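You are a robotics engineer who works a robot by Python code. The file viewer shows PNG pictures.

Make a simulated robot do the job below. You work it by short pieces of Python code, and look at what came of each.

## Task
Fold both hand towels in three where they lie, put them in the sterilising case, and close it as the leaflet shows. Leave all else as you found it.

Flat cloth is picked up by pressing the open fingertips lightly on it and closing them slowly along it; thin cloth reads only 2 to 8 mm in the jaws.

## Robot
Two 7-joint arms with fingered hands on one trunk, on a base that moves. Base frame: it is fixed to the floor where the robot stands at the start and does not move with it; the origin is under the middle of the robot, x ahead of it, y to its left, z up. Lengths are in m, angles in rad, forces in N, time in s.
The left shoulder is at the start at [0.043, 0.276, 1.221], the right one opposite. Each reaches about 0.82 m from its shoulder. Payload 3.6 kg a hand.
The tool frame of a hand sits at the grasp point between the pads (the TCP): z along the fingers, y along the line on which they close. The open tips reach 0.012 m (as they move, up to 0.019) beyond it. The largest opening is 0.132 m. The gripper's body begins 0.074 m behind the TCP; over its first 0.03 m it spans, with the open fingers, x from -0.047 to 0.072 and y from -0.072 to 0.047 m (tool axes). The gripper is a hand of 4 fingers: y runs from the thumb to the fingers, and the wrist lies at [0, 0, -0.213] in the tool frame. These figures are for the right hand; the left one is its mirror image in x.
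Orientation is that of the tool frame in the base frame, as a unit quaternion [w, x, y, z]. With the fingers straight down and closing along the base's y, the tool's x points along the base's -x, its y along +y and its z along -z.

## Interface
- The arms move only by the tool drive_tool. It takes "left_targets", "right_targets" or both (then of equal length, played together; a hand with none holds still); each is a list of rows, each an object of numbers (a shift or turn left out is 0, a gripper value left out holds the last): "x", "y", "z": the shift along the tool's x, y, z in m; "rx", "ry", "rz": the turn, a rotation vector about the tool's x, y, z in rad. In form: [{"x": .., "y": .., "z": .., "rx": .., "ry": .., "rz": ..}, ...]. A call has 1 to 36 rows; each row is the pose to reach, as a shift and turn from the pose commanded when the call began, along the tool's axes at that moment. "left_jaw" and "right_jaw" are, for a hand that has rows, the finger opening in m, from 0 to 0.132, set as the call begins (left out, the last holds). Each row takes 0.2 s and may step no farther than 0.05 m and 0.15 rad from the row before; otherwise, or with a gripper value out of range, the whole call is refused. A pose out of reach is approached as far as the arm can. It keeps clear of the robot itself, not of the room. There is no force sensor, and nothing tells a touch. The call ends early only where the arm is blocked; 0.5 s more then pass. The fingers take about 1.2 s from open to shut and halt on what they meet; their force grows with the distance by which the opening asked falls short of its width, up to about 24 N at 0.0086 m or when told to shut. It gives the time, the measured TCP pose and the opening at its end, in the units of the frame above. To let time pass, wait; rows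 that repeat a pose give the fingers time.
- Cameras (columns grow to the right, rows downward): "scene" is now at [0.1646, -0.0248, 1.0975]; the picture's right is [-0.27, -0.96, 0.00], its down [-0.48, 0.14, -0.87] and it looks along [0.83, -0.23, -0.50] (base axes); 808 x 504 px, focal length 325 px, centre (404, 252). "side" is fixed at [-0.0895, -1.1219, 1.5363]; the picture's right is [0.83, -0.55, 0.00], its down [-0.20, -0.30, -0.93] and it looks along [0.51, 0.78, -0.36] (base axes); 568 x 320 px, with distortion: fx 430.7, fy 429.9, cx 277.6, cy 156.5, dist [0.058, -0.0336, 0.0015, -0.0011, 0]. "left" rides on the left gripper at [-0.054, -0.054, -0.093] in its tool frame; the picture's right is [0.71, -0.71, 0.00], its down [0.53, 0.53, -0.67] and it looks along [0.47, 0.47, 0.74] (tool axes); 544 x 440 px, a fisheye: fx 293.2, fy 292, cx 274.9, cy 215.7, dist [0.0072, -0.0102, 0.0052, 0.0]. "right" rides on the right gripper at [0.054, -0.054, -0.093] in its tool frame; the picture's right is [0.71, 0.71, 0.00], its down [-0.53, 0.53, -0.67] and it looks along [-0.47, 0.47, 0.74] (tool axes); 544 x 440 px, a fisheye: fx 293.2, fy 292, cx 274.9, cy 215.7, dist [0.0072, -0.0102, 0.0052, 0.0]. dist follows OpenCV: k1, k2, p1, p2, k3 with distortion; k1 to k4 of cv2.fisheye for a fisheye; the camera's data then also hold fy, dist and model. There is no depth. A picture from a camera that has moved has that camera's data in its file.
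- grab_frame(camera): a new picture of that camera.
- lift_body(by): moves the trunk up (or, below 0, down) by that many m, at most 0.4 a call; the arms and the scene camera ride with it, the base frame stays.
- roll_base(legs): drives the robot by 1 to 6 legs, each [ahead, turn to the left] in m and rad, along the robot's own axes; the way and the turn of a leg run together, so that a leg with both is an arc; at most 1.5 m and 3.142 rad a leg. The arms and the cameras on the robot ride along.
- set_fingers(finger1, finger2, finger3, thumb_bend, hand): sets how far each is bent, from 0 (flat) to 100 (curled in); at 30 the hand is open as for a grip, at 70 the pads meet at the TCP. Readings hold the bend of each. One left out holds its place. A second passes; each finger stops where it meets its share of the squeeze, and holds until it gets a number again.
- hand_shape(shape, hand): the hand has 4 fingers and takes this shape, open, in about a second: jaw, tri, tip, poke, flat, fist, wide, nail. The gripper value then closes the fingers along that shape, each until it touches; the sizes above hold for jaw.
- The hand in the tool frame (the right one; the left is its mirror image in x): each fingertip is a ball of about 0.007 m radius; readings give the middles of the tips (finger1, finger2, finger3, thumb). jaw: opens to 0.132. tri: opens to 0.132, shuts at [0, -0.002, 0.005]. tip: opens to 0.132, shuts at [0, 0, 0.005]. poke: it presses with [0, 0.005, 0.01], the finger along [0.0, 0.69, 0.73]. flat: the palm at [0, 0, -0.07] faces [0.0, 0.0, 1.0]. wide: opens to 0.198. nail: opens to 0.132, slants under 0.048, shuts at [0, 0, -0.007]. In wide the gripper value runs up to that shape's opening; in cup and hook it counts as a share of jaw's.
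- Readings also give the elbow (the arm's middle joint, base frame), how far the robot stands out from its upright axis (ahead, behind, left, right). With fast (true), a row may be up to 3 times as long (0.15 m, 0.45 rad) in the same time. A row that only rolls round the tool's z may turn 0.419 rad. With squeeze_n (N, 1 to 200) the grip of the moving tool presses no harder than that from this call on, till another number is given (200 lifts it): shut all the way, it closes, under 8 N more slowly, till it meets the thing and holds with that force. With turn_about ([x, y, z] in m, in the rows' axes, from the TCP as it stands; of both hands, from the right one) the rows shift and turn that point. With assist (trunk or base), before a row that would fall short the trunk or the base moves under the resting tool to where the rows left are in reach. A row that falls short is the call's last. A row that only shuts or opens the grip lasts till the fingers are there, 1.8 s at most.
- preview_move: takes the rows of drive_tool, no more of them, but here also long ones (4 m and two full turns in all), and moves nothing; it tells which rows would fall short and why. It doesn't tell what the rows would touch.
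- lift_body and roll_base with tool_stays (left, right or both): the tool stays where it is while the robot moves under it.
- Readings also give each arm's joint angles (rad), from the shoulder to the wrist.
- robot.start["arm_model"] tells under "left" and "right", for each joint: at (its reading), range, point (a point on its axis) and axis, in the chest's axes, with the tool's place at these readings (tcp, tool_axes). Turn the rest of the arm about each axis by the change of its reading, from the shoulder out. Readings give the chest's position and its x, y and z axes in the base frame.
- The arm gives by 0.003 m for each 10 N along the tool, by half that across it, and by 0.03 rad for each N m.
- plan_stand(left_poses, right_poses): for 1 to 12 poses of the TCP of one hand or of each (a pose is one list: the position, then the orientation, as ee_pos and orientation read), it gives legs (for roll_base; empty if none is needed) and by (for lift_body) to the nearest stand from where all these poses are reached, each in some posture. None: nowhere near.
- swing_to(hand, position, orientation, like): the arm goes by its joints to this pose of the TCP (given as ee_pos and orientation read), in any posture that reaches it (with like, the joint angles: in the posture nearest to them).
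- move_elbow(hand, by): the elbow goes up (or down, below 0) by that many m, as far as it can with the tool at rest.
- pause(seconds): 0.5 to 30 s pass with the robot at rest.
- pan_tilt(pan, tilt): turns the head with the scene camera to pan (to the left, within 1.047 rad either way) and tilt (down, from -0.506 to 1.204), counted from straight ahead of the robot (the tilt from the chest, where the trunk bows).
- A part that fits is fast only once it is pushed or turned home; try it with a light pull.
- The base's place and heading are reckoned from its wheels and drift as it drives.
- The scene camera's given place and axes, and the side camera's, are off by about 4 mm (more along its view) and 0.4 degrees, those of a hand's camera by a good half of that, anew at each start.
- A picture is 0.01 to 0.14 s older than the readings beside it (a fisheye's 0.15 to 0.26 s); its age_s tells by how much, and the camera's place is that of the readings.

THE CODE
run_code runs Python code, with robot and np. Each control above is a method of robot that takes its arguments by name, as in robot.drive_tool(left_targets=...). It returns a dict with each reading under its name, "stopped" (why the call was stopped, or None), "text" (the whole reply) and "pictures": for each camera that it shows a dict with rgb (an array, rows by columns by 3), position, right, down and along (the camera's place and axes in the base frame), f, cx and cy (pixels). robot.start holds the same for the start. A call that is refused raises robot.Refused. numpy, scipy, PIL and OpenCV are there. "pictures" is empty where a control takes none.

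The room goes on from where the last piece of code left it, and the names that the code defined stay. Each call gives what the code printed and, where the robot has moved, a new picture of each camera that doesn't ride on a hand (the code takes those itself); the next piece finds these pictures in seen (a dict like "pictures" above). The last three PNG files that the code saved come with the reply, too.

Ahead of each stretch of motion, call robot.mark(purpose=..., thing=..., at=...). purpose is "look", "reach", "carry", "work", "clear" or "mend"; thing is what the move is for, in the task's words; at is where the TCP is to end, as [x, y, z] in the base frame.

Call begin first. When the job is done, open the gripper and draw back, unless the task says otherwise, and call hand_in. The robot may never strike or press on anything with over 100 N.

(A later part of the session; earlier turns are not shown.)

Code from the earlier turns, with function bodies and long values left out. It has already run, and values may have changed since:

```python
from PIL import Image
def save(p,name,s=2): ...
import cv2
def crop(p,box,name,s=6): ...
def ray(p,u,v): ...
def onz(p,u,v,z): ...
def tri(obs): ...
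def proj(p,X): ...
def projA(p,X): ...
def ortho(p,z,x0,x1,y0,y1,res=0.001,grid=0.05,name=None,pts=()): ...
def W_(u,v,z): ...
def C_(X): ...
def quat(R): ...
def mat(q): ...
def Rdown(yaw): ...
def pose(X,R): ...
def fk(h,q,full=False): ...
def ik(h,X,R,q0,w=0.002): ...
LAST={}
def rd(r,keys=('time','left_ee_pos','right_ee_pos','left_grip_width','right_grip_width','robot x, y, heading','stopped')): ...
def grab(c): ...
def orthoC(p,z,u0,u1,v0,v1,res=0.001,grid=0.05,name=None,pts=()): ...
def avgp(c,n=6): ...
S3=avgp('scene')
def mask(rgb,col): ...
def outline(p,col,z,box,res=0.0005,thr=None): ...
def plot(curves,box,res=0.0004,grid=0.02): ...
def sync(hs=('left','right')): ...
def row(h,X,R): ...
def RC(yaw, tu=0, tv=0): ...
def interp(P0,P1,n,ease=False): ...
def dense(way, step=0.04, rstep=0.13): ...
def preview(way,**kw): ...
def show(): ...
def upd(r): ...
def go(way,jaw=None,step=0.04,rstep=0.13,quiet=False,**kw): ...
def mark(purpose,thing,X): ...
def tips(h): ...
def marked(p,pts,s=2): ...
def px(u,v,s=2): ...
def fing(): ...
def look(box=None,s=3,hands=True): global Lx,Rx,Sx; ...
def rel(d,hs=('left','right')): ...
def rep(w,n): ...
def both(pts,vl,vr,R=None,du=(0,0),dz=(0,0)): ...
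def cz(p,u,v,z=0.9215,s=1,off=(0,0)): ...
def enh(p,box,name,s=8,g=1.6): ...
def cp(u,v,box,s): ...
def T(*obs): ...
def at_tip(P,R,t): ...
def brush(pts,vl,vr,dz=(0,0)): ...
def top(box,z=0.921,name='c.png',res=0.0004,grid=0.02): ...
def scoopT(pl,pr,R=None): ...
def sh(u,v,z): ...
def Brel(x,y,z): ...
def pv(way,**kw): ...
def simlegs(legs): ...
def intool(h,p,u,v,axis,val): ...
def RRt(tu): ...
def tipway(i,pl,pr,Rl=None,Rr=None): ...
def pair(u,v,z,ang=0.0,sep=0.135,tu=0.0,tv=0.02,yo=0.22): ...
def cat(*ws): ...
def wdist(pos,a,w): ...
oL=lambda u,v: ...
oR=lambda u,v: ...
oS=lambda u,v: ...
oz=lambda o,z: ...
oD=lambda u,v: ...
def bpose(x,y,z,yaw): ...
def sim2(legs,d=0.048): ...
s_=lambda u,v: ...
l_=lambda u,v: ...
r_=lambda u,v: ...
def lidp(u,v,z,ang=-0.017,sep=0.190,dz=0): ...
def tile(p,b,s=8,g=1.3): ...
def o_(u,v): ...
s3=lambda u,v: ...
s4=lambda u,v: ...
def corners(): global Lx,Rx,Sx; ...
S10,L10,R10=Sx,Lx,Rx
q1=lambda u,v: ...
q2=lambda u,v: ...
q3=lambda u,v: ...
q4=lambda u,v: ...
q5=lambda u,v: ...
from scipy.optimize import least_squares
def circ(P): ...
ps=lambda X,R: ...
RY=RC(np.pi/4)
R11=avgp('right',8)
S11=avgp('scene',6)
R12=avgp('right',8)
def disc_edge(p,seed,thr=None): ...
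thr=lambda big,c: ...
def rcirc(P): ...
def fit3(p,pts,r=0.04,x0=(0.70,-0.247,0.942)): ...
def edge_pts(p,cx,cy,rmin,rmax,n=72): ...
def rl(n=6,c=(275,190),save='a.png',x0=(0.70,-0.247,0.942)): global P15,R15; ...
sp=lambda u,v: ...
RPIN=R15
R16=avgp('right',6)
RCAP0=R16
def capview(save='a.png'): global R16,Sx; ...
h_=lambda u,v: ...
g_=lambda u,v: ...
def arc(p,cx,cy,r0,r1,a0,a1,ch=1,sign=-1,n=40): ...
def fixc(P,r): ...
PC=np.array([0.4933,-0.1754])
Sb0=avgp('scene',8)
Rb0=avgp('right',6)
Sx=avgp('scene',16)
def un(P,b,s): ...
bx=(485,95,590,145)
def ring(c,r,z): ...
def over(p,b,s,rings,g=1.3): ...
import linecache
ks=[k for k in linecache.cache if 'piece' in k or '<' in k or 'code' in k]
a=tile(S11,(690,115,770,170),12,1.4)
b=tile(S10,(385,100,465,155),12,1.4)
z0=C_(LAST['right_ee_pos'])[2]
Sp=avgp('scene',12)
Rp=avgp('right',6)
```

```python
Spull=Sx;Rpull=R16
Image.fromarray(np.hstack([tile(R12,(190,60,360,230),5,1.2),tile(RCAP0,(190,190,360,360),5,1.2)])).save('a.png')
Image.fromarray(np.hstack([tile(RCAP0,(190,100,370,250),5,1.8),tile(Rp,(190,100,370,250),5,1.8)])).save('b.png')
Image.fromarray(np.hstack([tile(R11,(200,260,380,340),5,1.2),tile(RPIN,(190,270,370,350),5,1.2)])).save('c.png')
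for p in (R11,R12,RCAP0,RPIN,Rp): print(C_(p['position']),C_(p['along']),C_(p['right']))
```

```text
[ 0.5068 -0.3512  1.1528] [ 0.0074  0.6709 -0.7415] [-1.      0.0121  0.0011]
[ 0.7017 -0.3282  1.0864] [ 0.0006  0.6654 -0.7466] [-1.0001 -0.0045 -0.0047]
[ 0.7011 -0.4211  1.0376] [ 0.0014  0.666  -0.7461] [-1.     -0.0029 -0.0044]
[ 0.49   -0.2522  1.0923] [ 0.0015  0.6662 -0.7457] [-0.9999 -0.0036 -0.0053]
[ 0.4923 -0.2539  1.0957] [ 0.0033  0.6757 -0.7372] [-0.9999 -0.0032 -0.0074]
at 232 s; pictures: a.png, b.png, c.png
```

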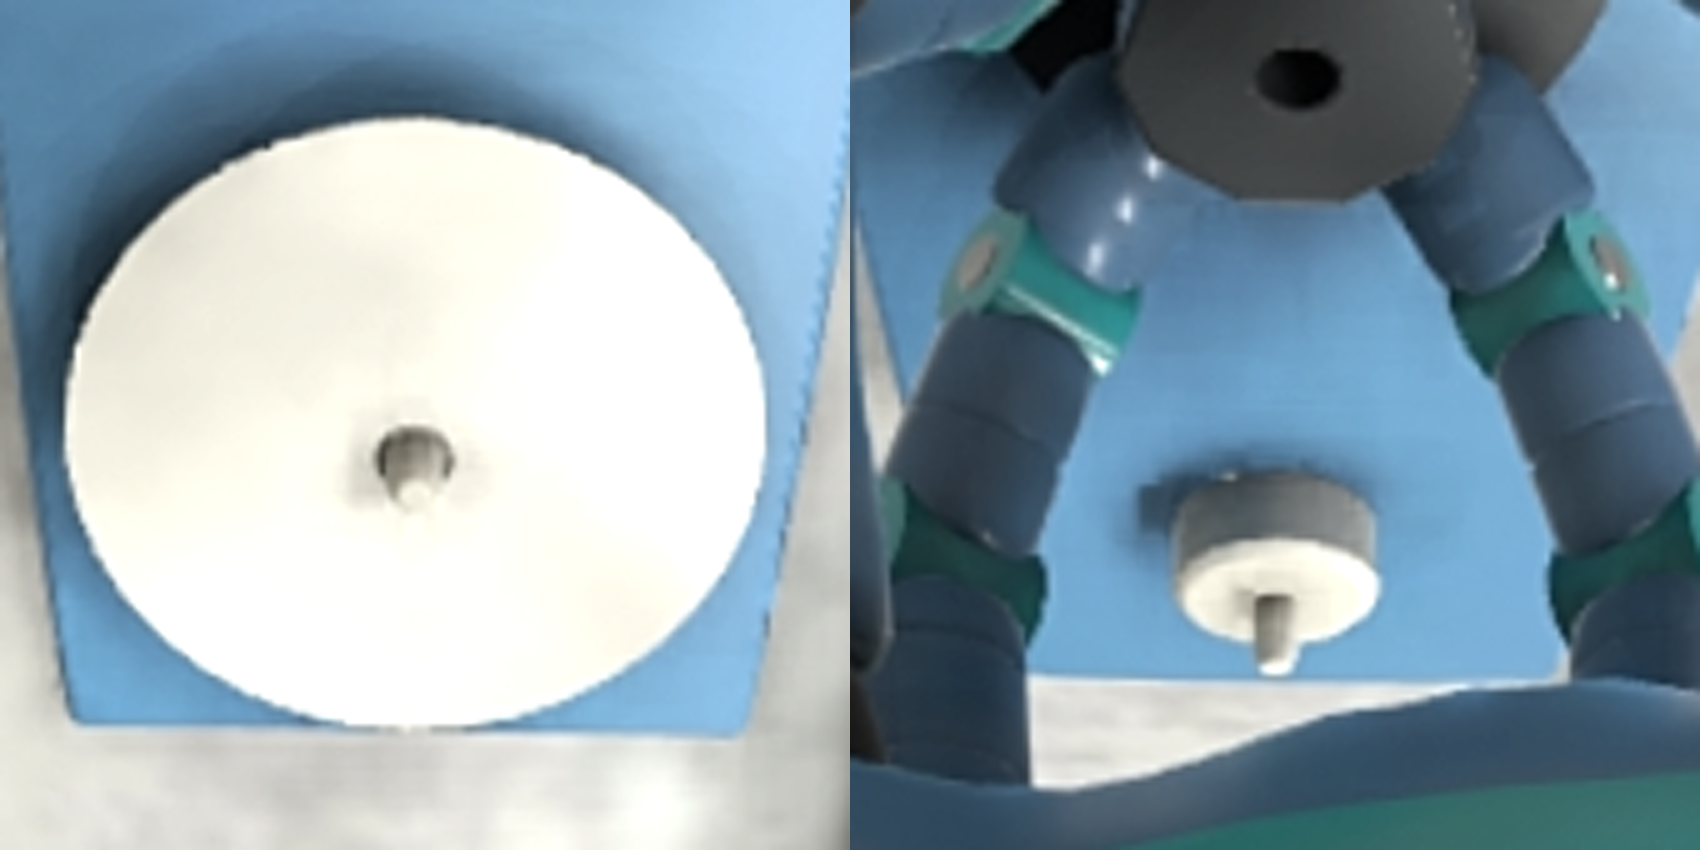

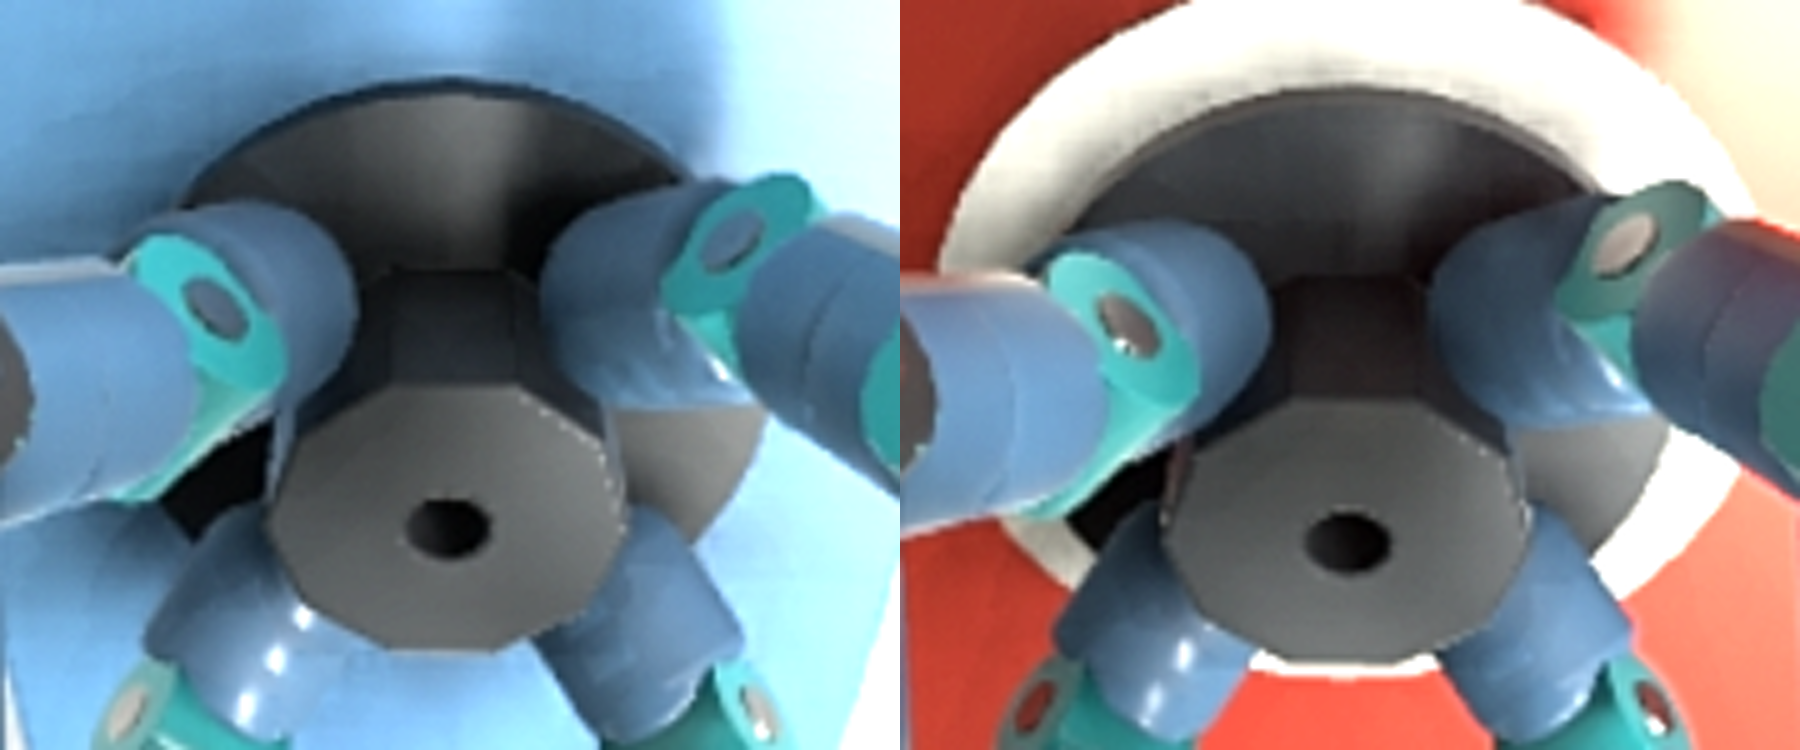

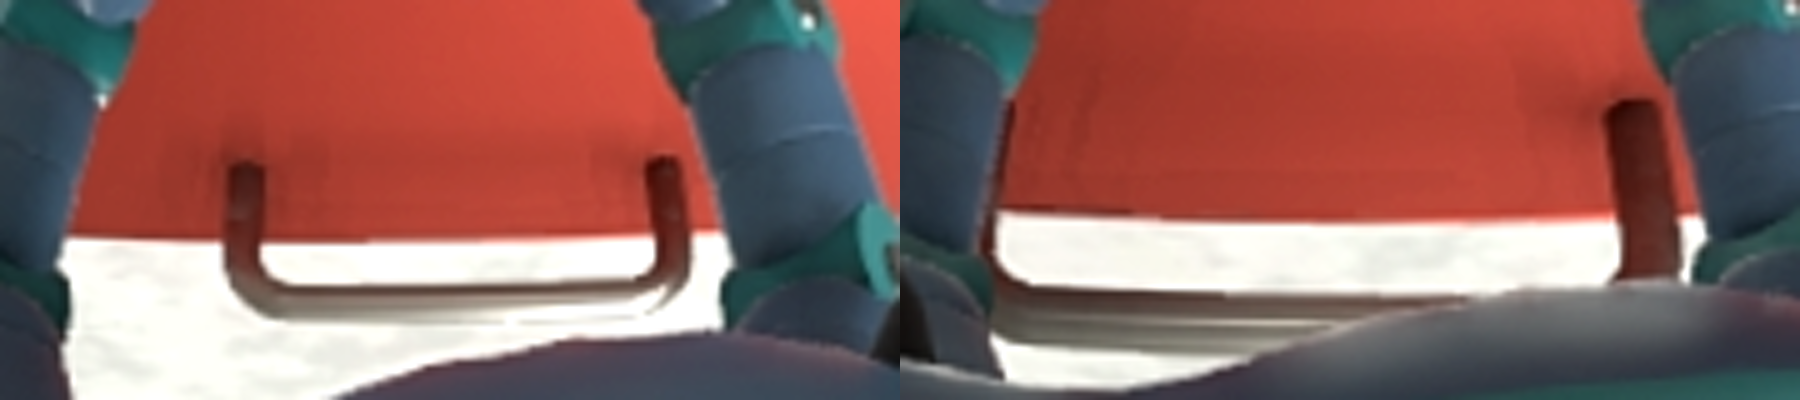

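```python
def pq(p,x,y,b,s): return (p,*un([(x,y)],b,s)[0])
print('mat far corner',T(pq(R12,745,737,(190,60),5),pq(RCAP0,1562-850,680,(190,190),5)))
for z in (0.922,0.924,0.926,0.928):
    print(z,oz(pq(R12,600,733,(190,60),5),z),oz(pq(RCAP0,1380-850,683,(190,190),5),z))
print('handle foot',T(pq(R11,662,156,(200,260),5),pq(RPIN,1633-900,100,(190,270),5)))
print('pin foot',T(pq(RPIN,305,145,(255,165),16),pq(R11,945-640,252,(277,215),16)))
print('pin top',T(pq(RPIN,300,540,(255,165),16),pq(R11,960-640,522,(277,215),16)))
print('cap top hole on mat',T(pq(RCAP0,448,527,(190,100),5),pq(R11,277,555,(10,0),10)))
# flange in the hand: circle radius at different heights, on the mat and at the stop
for p,zs in ((RCAP0,(0.924,0.926,0.928)),(Rp,(0.982,0.984,0.986,0.988))):
    B=arc(p,280,175,50,70,-2.45,-0.8,sign=1,ch=1)
    for z in zs: print(z,rcirc([oz((p,*q),z) for q in B]),fixc([oz((p,*q),z)-(np.array([0.21,-0.168,0]) if p is RCAP0 else 0) for q in B],0.03))
A=arc(Rp,280,150,55,85,-np.pi*0.99,-0.25)+[un([(x,y)],(190,100),5)[0] for x,y in ((1330-900,677),(1400-900,677),(1700-900,520),(1640-900,578),(1040-900,565))]
for z in (0.980,0.982,0.984): print('disc',z,rcirc([oz((Rp,*q),z) for q in A]))
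A=arc(RPIN,275,170,60,95,-2.4,-0.7)+arc(RPIN,275,170,60,95,0.9,2.3)
for z in (0.980,0.982,0.984): print('disc RPIN',z,rcirc([oz((RPIN,*q),z) for q in A]))
```

```text
mat far corner (array([ 0.6532, -0.1916,  0.923 ]), [0.0016, 0.0016])
0.922 [ 0.6764 -0.1913  0.922 ] [ 0.6831 -0.1899  0.922 ]
0.924 [ 0.6767 -0.1929  0.924 ] [ 0.6834 -0.1939  0.924 ]
0.926 [ 0.677  -0.1946  0.926 ] [ 0.6837 -0.1979  0.926 ]
0.928 [ 0.6774 -0.1963  0.928 ] [ 0.684  -0.2019  0.928 ]
handle foot (array([ 0.4489, -0.0887,  0.9834]), [0.0002, 0.0002])
pin foot (array([ 0.4911, -0.1767,  0.9785]), [0.0002, 0.0002])
pin top (array([ 0.4913, -0.1775,  0.9982]), [0.0004, 0.0004])
cap top hole on mat (array([ 0.6998, -0.3455,  0.9472]), [0.0006, 0.0006])
0.924 (array([ 0.6996, -0.345 ,  0.0301]), 7e-05) (array([ 0.4896, -0.1771]), 7e-05)
0.926 (array([   7.2337, -128.7785,  128.5696]), 0.00104) (array([ 0.4896, -0.1779]), 7e-05)
0.928 (array([  19.7396, -379.7022,  379.8039]), 0.00103) (array([ 0.4896, -0.1786]), 7e-05)
0.982 (array([ 0.4909, -0.1743,  0.0312]), 7e-05) (array([ 0.4909, -0.1756]), 9e-05)
0.984 (array([ 0.4909, -0.1757,  0.0306]), 7e-05) (array([ 0.491 , -0.1764]), 7e-05)
0.986 (array([ 0.491 , -0.1771,  0.0301]), 6e-05) (array([ 0.491 , -0.1772]), 7e-05)
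0.988 (array([ 0.491 , -0.1785,  0.0295]), 6e-05) (array([ 0.491, -0.178]), 7e-05)
disc 0.98 (array([ 0.4902, -0.1738,  0.0409]), 8e-05)
disc 0.982 (array([ 0.4903, -0.1752,  0.0402]), 8e-05)
disc 0.984 (array([ 0.4903, -0.1766,  0.0395]), 8e-05)
disc RPIN 0.98 (array([ 0.4904, -0.1731,  0.041 ]), 0.00011)
disc RPIN 0.982 (array([ 0.4904, -0.1745,  0.0403]), 0.0001)
disc RPIN 0.984 (array([ 0.4904, -0.1759,  0.0395]), 0.0001)
at 232 s; pictures: none, as the robot has not moved
```

```python
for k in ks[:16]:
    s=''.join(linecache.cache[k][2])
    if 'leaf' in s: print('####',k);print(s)
names=['avg','S1','S2','S3','S4','L','R_','L3','R3','L4','R4','SD','SD3','Sb']
ims=[]
for k in names:
    im=cv2.resize(globals()[k]['rgb'],(404,280)).copy();cv2.putText(im,k,(5,20),0,0.7,(255,0,0),2);ims.append(im)
ims+= [np.zeros_like(ims[0])]*2
Image.fromarray(np.vstack([np.hstack(ims[i:i+4]) for i in range(0,16,4)])).save('a.png')
```

```text
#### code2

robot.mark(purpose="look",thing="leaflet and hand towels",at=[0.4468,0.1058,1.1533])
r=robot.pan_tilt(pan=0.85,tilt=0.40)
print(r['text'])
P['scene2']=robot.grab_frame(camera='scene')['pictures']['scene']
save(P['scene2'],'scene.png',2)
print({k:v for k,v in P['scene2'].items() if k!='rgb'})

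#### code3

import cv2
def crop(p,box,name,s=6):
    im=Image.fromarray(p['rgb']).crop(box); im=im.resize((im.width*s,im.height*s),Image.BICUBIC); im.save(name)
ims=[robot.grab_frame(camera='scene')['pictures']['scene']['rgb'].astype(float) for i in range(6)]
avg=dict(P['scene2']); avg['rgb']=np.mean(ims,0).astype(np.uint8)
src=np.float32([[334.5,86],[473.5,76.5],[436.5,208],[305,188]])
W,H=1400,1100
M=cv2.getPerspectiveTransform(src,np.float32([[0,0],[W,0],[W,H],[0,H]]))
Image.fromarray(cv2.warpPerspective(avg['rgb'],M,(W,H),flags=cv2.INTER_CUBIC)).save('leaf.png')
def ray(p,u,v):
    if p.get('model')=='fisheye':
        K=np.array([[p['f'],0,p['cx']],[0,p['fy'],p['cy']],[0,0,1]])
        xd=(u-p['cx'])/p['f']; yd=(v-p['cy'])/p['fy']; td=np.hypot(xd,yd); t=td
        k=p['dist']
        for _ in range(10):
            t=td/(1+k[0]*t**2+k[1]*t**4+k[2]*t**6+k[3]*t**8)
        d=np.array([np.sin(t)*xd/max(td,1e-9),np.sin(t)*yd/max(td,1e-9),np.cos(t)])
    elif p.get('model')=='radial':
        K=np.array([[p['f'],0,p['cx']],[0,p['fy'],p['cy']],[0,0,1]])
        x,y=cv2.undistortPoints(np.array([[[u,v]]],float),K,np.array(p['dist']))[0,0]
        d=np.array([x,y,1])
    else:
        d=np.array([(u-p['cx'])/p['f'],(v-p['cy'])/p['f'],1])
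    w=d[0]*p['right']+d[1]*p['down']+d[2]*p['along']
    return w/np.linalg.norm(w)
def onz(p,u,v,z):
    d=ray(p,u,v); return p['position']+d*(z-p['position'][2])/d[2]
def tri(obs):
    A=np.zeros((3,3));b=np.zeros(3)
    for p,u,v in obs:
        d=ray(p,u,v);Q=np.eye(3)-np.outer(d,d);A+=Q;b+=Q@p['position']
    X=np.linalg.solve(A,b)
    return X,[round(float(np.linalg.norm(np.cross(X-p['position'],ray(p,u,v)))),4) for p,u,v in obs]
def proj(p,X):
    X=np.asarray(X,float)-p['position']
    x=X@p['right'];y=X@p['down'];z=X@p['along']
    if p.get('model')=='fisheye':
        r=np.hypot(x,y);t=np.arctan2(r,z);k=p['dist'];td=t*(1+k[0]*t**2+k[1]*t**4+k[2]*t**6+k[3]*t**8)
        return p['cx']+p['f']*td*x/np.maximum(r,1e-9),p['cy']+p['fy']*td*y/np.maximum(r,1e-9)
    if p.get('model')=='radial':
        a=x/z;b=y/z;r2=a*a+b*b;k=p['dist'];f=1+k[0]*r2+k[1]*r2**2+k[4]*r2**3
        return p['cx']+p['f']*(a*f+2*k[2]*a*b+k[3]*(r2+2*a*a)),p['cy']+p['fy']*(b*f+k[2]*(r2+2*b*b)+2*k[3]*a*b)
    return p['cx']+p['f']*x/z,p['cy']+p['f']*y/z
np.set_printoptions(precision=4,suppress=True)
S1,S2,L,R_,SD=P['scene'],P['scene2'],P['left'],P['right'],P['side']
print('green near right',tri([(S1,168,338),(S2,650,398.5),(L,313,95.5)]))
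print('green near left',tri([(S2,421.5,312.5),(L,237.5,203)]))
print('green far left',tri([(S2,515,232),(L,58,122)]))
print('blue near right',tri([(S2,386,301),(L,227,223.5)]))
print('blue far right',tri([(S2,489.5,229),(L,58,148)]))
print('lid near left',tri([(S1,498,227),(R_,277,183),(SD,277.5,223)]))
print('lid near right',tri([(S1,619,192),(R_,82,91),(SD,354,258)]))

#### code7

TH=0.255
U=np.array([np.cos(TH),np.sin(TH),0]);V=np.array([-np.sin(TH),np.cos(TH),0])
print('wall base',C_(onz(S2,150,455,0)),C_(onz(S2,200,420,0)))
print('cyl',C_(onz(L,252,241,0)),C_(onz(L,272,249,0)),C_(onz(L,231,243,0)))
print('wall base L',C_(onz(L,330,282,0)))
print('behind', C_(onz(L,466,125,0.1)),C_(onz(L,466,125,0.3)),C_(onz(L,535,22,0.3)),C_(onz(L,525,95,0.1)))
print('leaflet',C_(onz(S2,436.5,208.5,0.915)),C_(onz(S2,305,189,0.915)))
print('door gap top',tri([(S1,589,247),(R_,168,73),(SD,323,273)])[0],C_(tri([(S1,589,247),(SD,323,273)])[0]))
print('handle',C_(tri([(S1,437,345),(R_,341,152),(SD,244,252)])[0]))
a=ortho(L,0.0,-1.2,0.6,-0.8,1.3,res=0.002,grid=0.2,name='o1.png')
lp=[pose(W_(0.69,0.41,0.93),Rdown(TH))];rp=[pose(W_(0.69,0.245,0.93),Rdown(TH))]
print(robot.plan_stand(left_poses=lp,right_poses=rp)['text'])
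at 232 s; pictures: a.png
```

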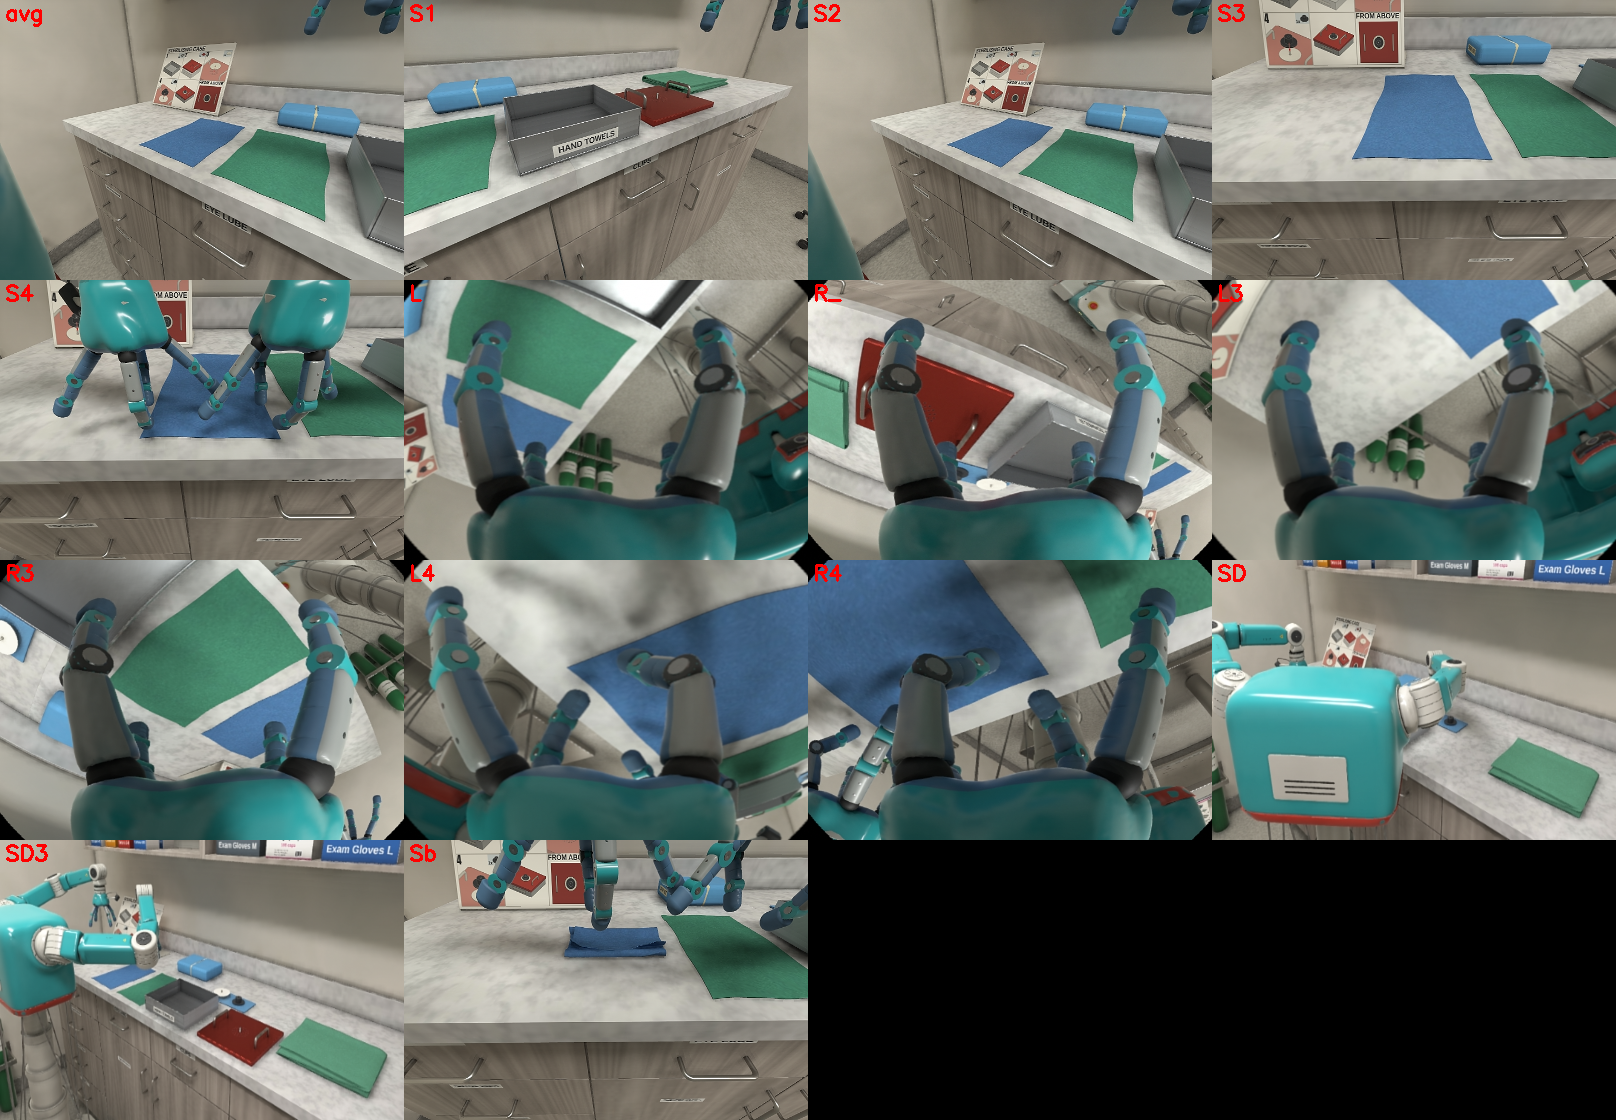

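```python
Image.fromarray(tile(S3,(90,10,210,125),12,1.5)).save('a.png')
Image.fromarray(tile(S3,(190,10,390,125),8,1.5)).save('b.png')
```

```text
at 232 s; pictures: a.png, b.png
```

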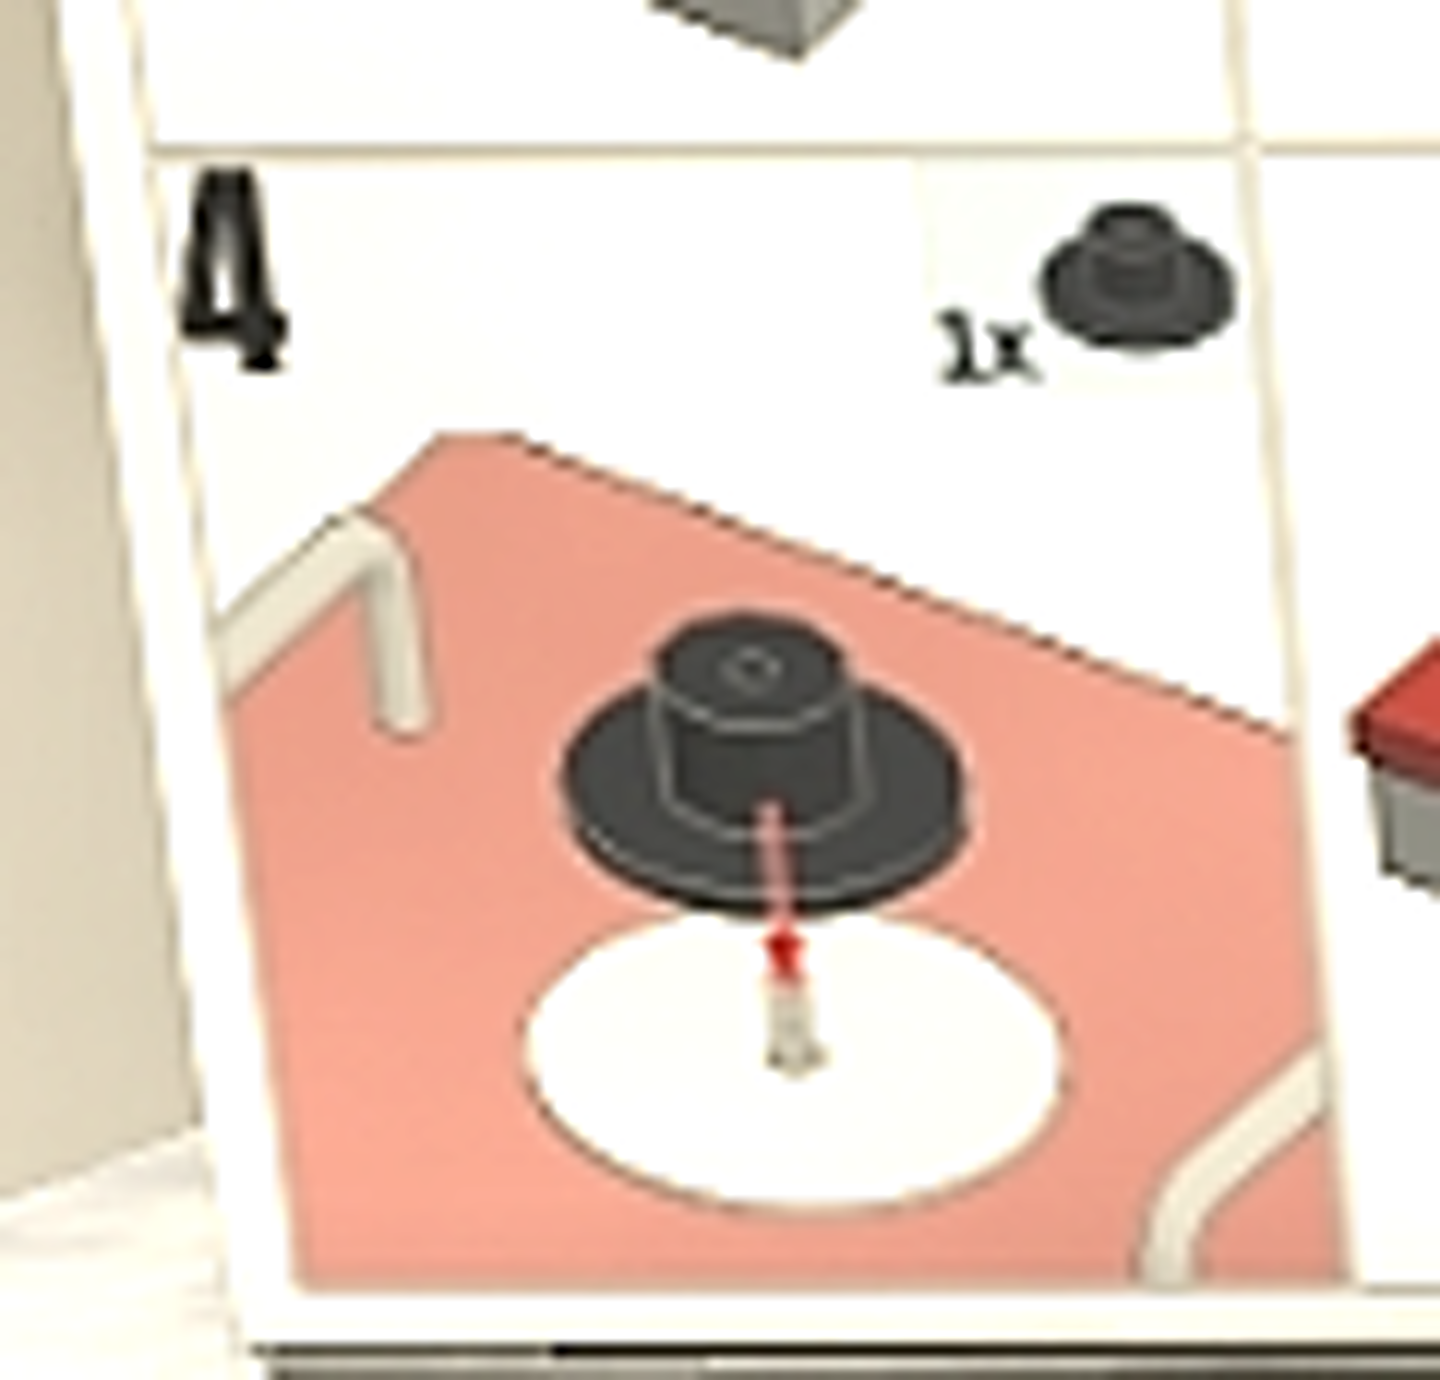

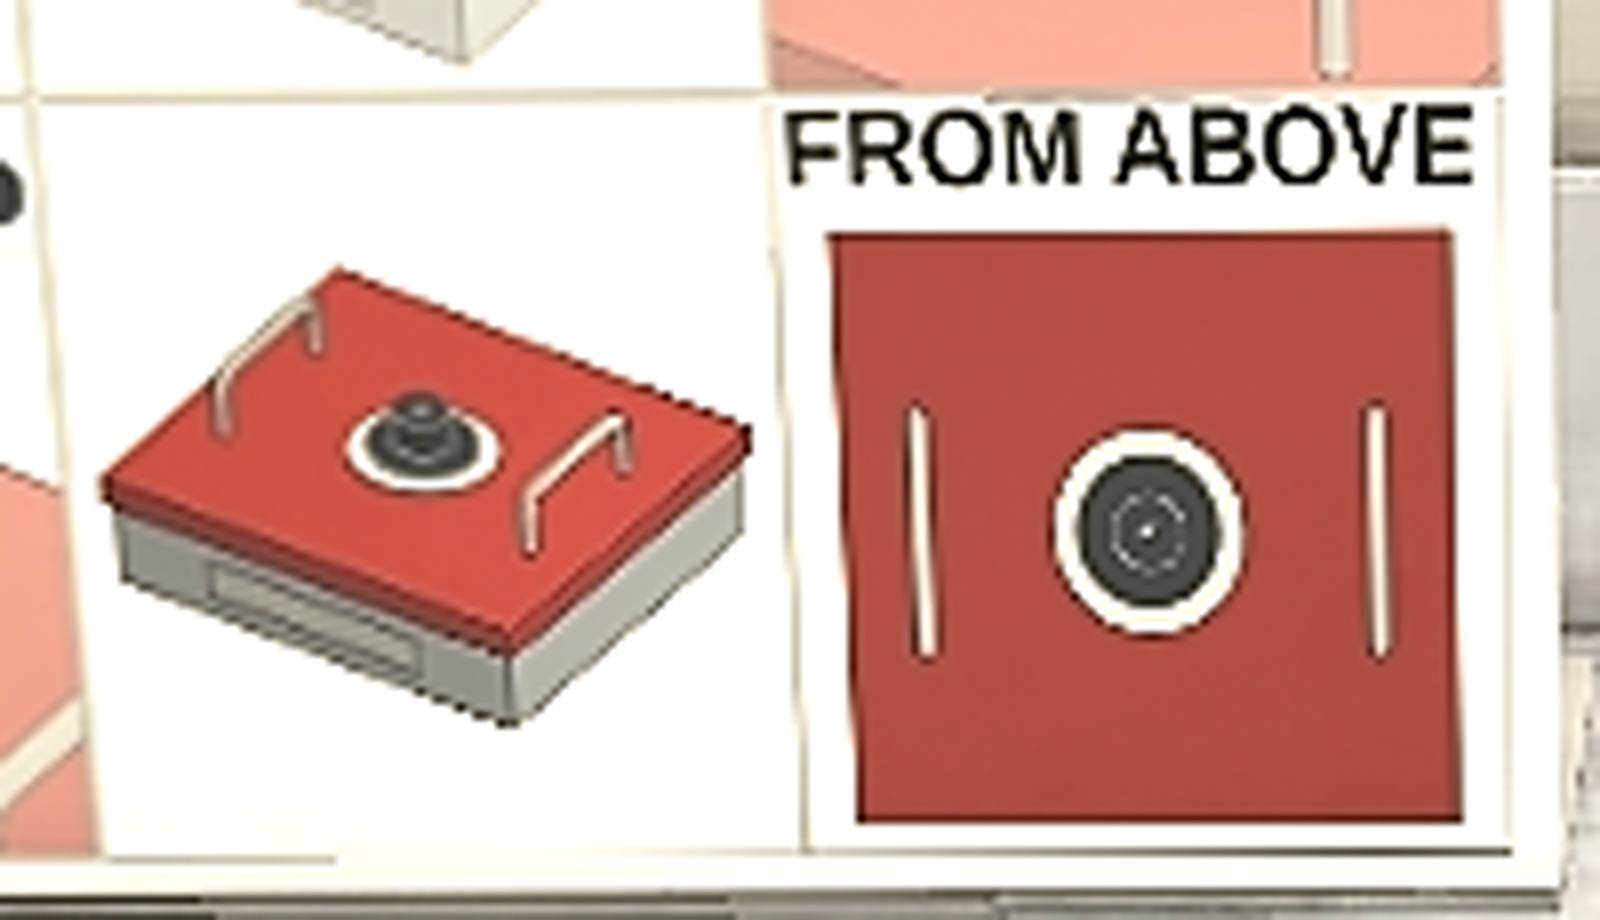

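```python
show()
Sx=avgp('scene',12);R16=avgp('right',6)
def shift(a,b,box):
    A=cv2.cvtColor(a['rgb'],cv2.COLOR_RGB2GRAY).astype(np.float32);B=cv2.cvtColor(b['rgb'],cv2.COLOR_RGB2GRAY).astype(np.float32)
    x0,y0,x1,y1=box
    M=np.float32([[1,0,x0],[0,1,y0]])
    cc,M=cv2.findTransformECC(A[y0:y1,x0:x1],B,M,cv2.MOTION_TRANSLATION,(3,100,1e-6),None,3)
    return np.round([M[0,2]-x0,M[1,2]-y0,cc],2)
boxes=dict(label=(415,175,560,235),lidFL=(352,120,380,143),lidFR=(665,205,700,232),hL=(420,62,480,115),hR=(640,85,690,165),discL=(488,112,503,130),discR=(570,120,586,135),knob=(528,86,552,97),mat=(760,145,800,188),pack=(428,55,452,64),handle=(505,350,680,480))
for k,b in boxes.items():
    try: print(k,shift(Sp,Sx,b),shift(Sb0,Sx,b))
    except Exception as e: print(k,'fail')
def gap(p,z0=0.9826):
    B=arc(p,280,175,50,70,-2.45,-0.8,sign=1,ch=1)
    A=arc(p,280,150,55,85,-np.pi*0.99,-0.25)
    out=[]
    for Q,r,x0 in ((A,0.04,(0.49,-0.176,0.983)),(B,0.03,(0.49,-0.176,0.987))):
        s=least_squares(lambda x:[np.hypot(*(oz((p,*q),x[2])[:2]-x[:2]))-r for q in Q],x0,loss='cauchy',f_scale=0.0002);out.append(s.x.round(4))
    return out
for p in (Rb0,Rp,R16): print(gap(p))
```

```text
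t=231.5 | left [0.2297 0.1213 1.0604] err [ 0.0005 -0.0008  0.0003] w=0.0598 | right [ 0.4924 -0.1754  1.0051] err [-0.0009  0.     -0.0009] w=0.0257 | stopped: None
label [0.45 0.04 0.99] [0.15 0.01 1.  ]
lidFL [ 0.02 -0.47  1.  ] [0.47 0.01 1.  ]
lidFR [4.92 0.53 1.  ] [2.53 0.18 1.  ]
hL [ 0.51 -1.09  0.99] [ 0.42 -0.25  0.99]
hR [ 3.57 -0.79  1.  ] [ 1.67 -0.18  1.  ]
discL [ 1.09 -0.72  0.99] [ 0.71 -0.17  0.99]
discR [ 1.92 -0.52  0.99] [0.92 0.08 0.99]
knob [ 2.45 -3.77  0.93] [ 1.62 -2.84  0.97]
mat [ 2.67 -0.43  0.99] [ 0.71 -0.16  1.  ]
pack [ 0.15 -1.86  0.96] [ 0.06 -0.55  0.97]
handle [1.14 1.65 0.99] [0.34 0.43 0.99]
[array([ 0.4904, -0.1753,  0.9822]), array([ 0.4911, -0.1772,  0.9864])]
[array([ 0.4902, -0.1756,  0.9825]), array([ 0.491 , -0.1775,  0.9867])]
[array([ 0.4902, -0.1749,  0.9822]), array([ 0.4913, -0.1767,  0.9879])]
at 232 s; pictures: none, as the robot has not moved
```

```python
mark('mend','filter cap of the sterilising case',W_(*PC,1.023))
go({'right':[(W_(*PC,z),RY) for z in (1.009,1.011,1.011)]})
R16=avgp('right',4);g=gap(R16);print(g)
if g[0][2]<0.9845 and g[1][2]>0.991:
    go({'right':[(W_(*PC,z),RY) for z in (1.017,1.023,1.023)]})
fing()
capview();print(gap(R16))
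Image.fromarray(tile(Sx,(485,70,590,145),15,1.5)).save('b.png')
```

```text
t=232.2 | left [0.2297 0.1213 1.0603] err [ 0.0005 -0.0008  0.0002] w=0.0598 | right [ 0.4926 -0.1758  1.011 ] err [-0.0007 -0.0004  0.    ] w=0.0257 | stopped: None
[array([ 0.4891, -0.1746,  0.9847]), array([ 0.4899, -0.1759,  0.9933])]
   left [52.0, 52.0, 52.0, 52.0] [ 0.      0.0366  0.0057 -0.0004 -0.0371  0.0045] tipz [1.0544 1.0547 1.0552 1.0557] rot [0.0024 0.0015 0.002 ]
   right [63.0, 63.0, 63.0, 62.0] [-0.0005  0.0188  0.0052 -0.0004 -0.0196  0.0043] tipz [1.0072 1.0058 1.0066 1.0067] rot [0.0019 0.0005 0.0024]
[array([ 0.4891, -0.1746,  0.9847]), array([ 0.4899, -0.1759,  0.9934])]
at 232 s; pictures: scene, side, a.png, b.png
```

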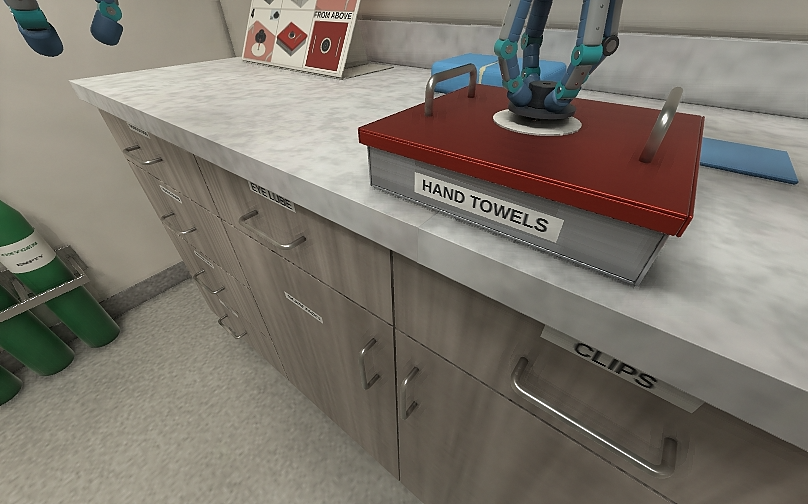

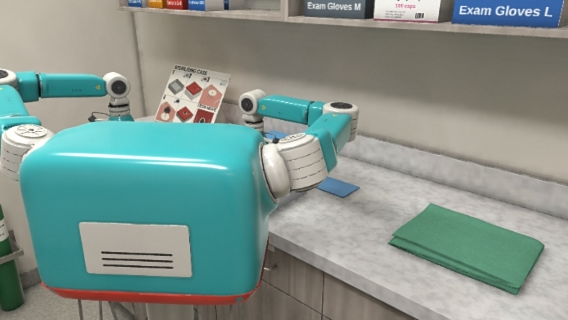

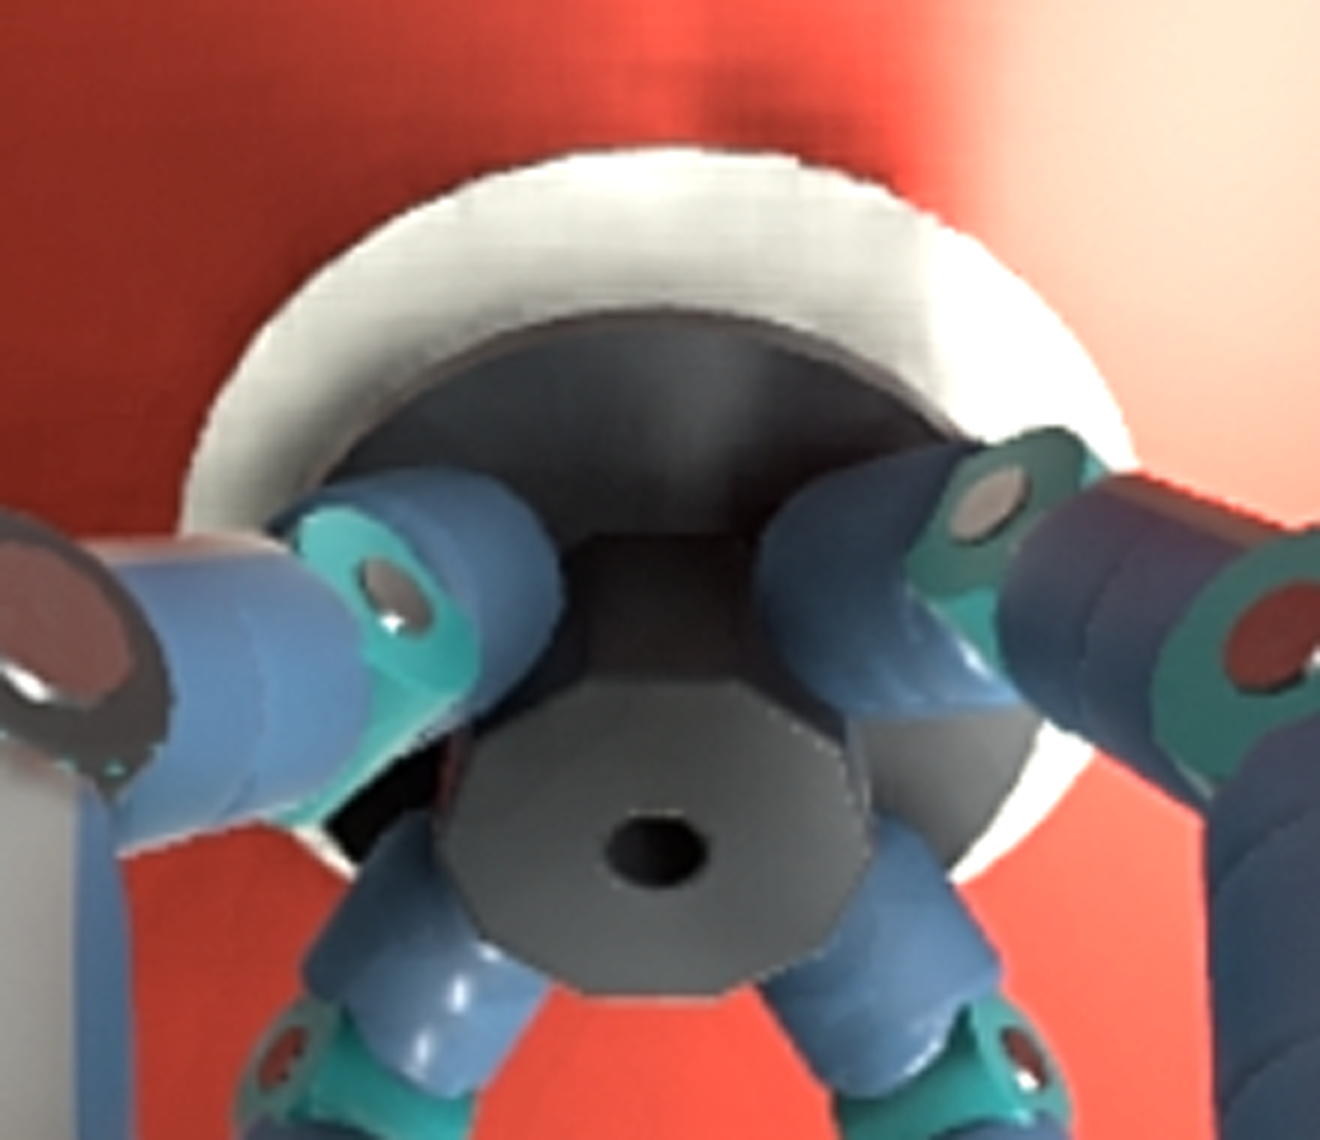

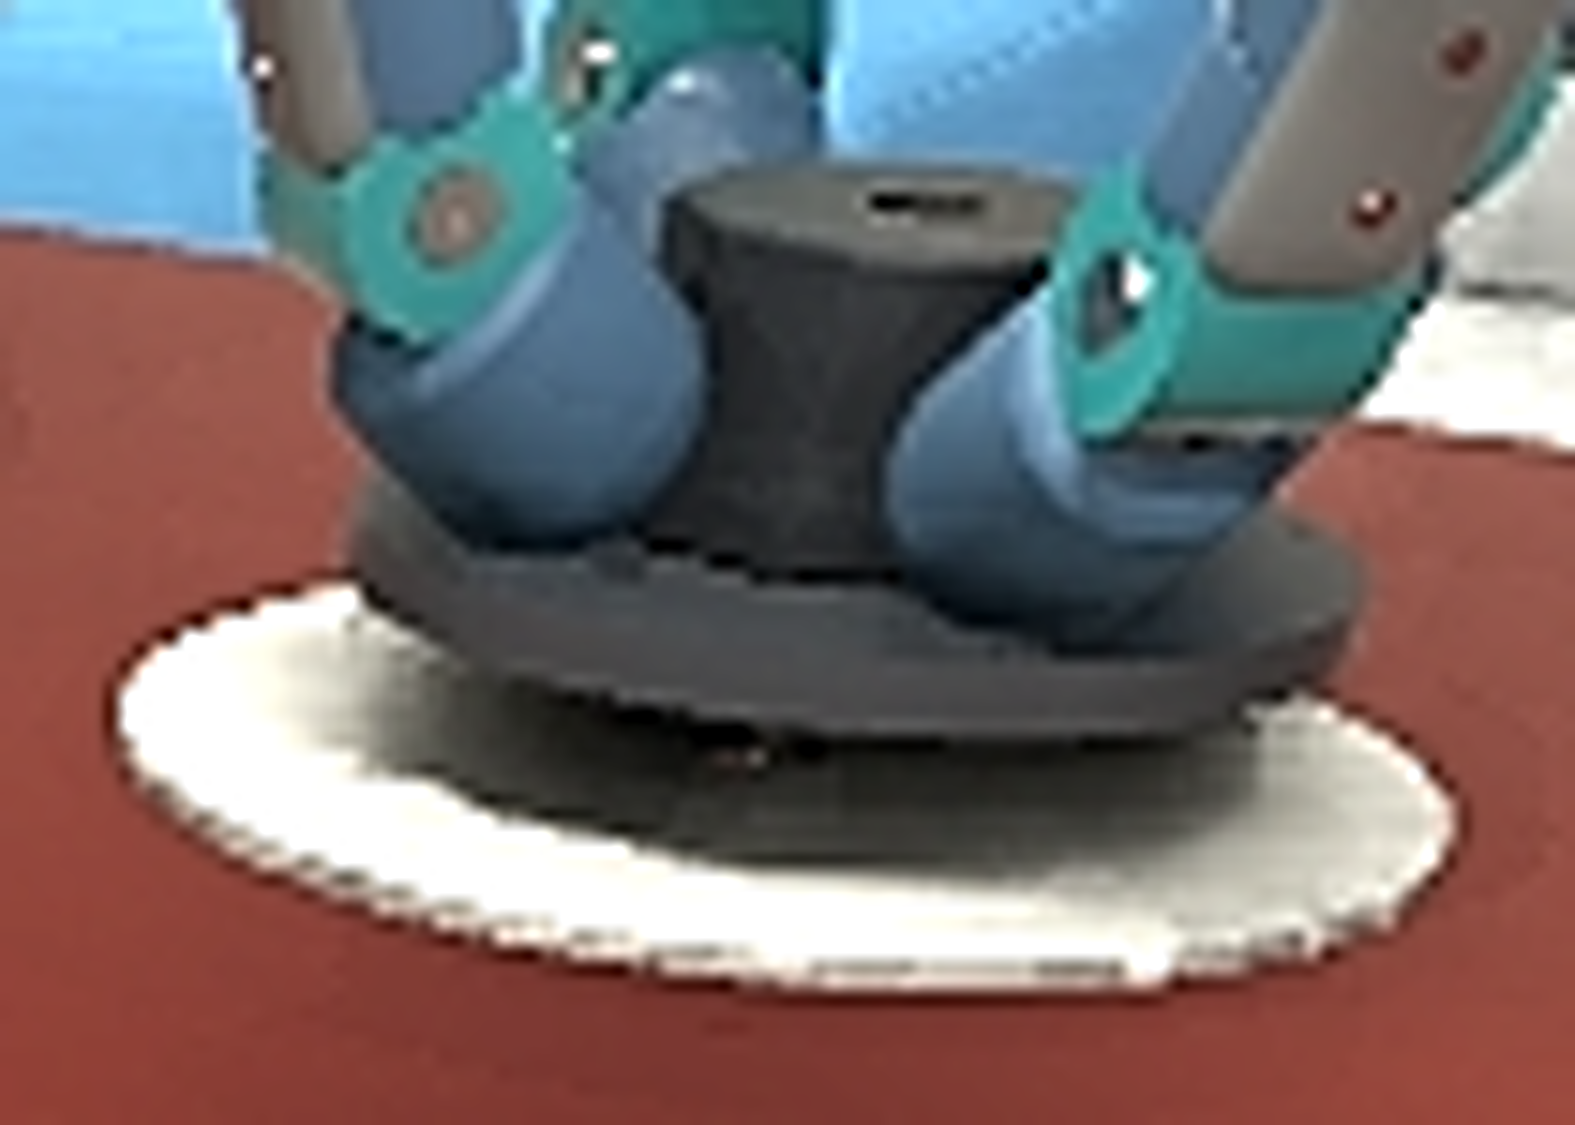

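```python
go({'right':[(W_(*PC,z),RY) for z in (1.017,1.022,1.022)]})
fing()
capview()
Image.fromarray(tile(Sx,(485,70,590,145),15,1.5)).save('b.png')
```

```text
t=233.0 | left [0.2297 0.1213 1.0602] err [ 0.0005 -0.0008  0.0001] w=0.0598 | right [ 0.4922 -0.176   1.0201] err [-0.0011 -0.0006 -0.0019] w=0.0257 | stopped: None
   left [52.0, 52.0, 52.0, 52.0] [ 0.      0.0366  0.0057 -0.0004 -0.0371  0.0045] tipz [1.0543 1.0546 1.0551 1.0556] rot [0.0024 0.0015 0.002 ]
   right [63.0, 63.0, 63.0, 62.0] [-0.0005  0.0188  0.0052 -0.0004 -0.0196  0.0043] tipz [1.0163 1.0149 1.0157 1.0158] rot [0.0019 0.0005 0.0024]
at 233 s; pictures: scene, side, a.png, b.png
```

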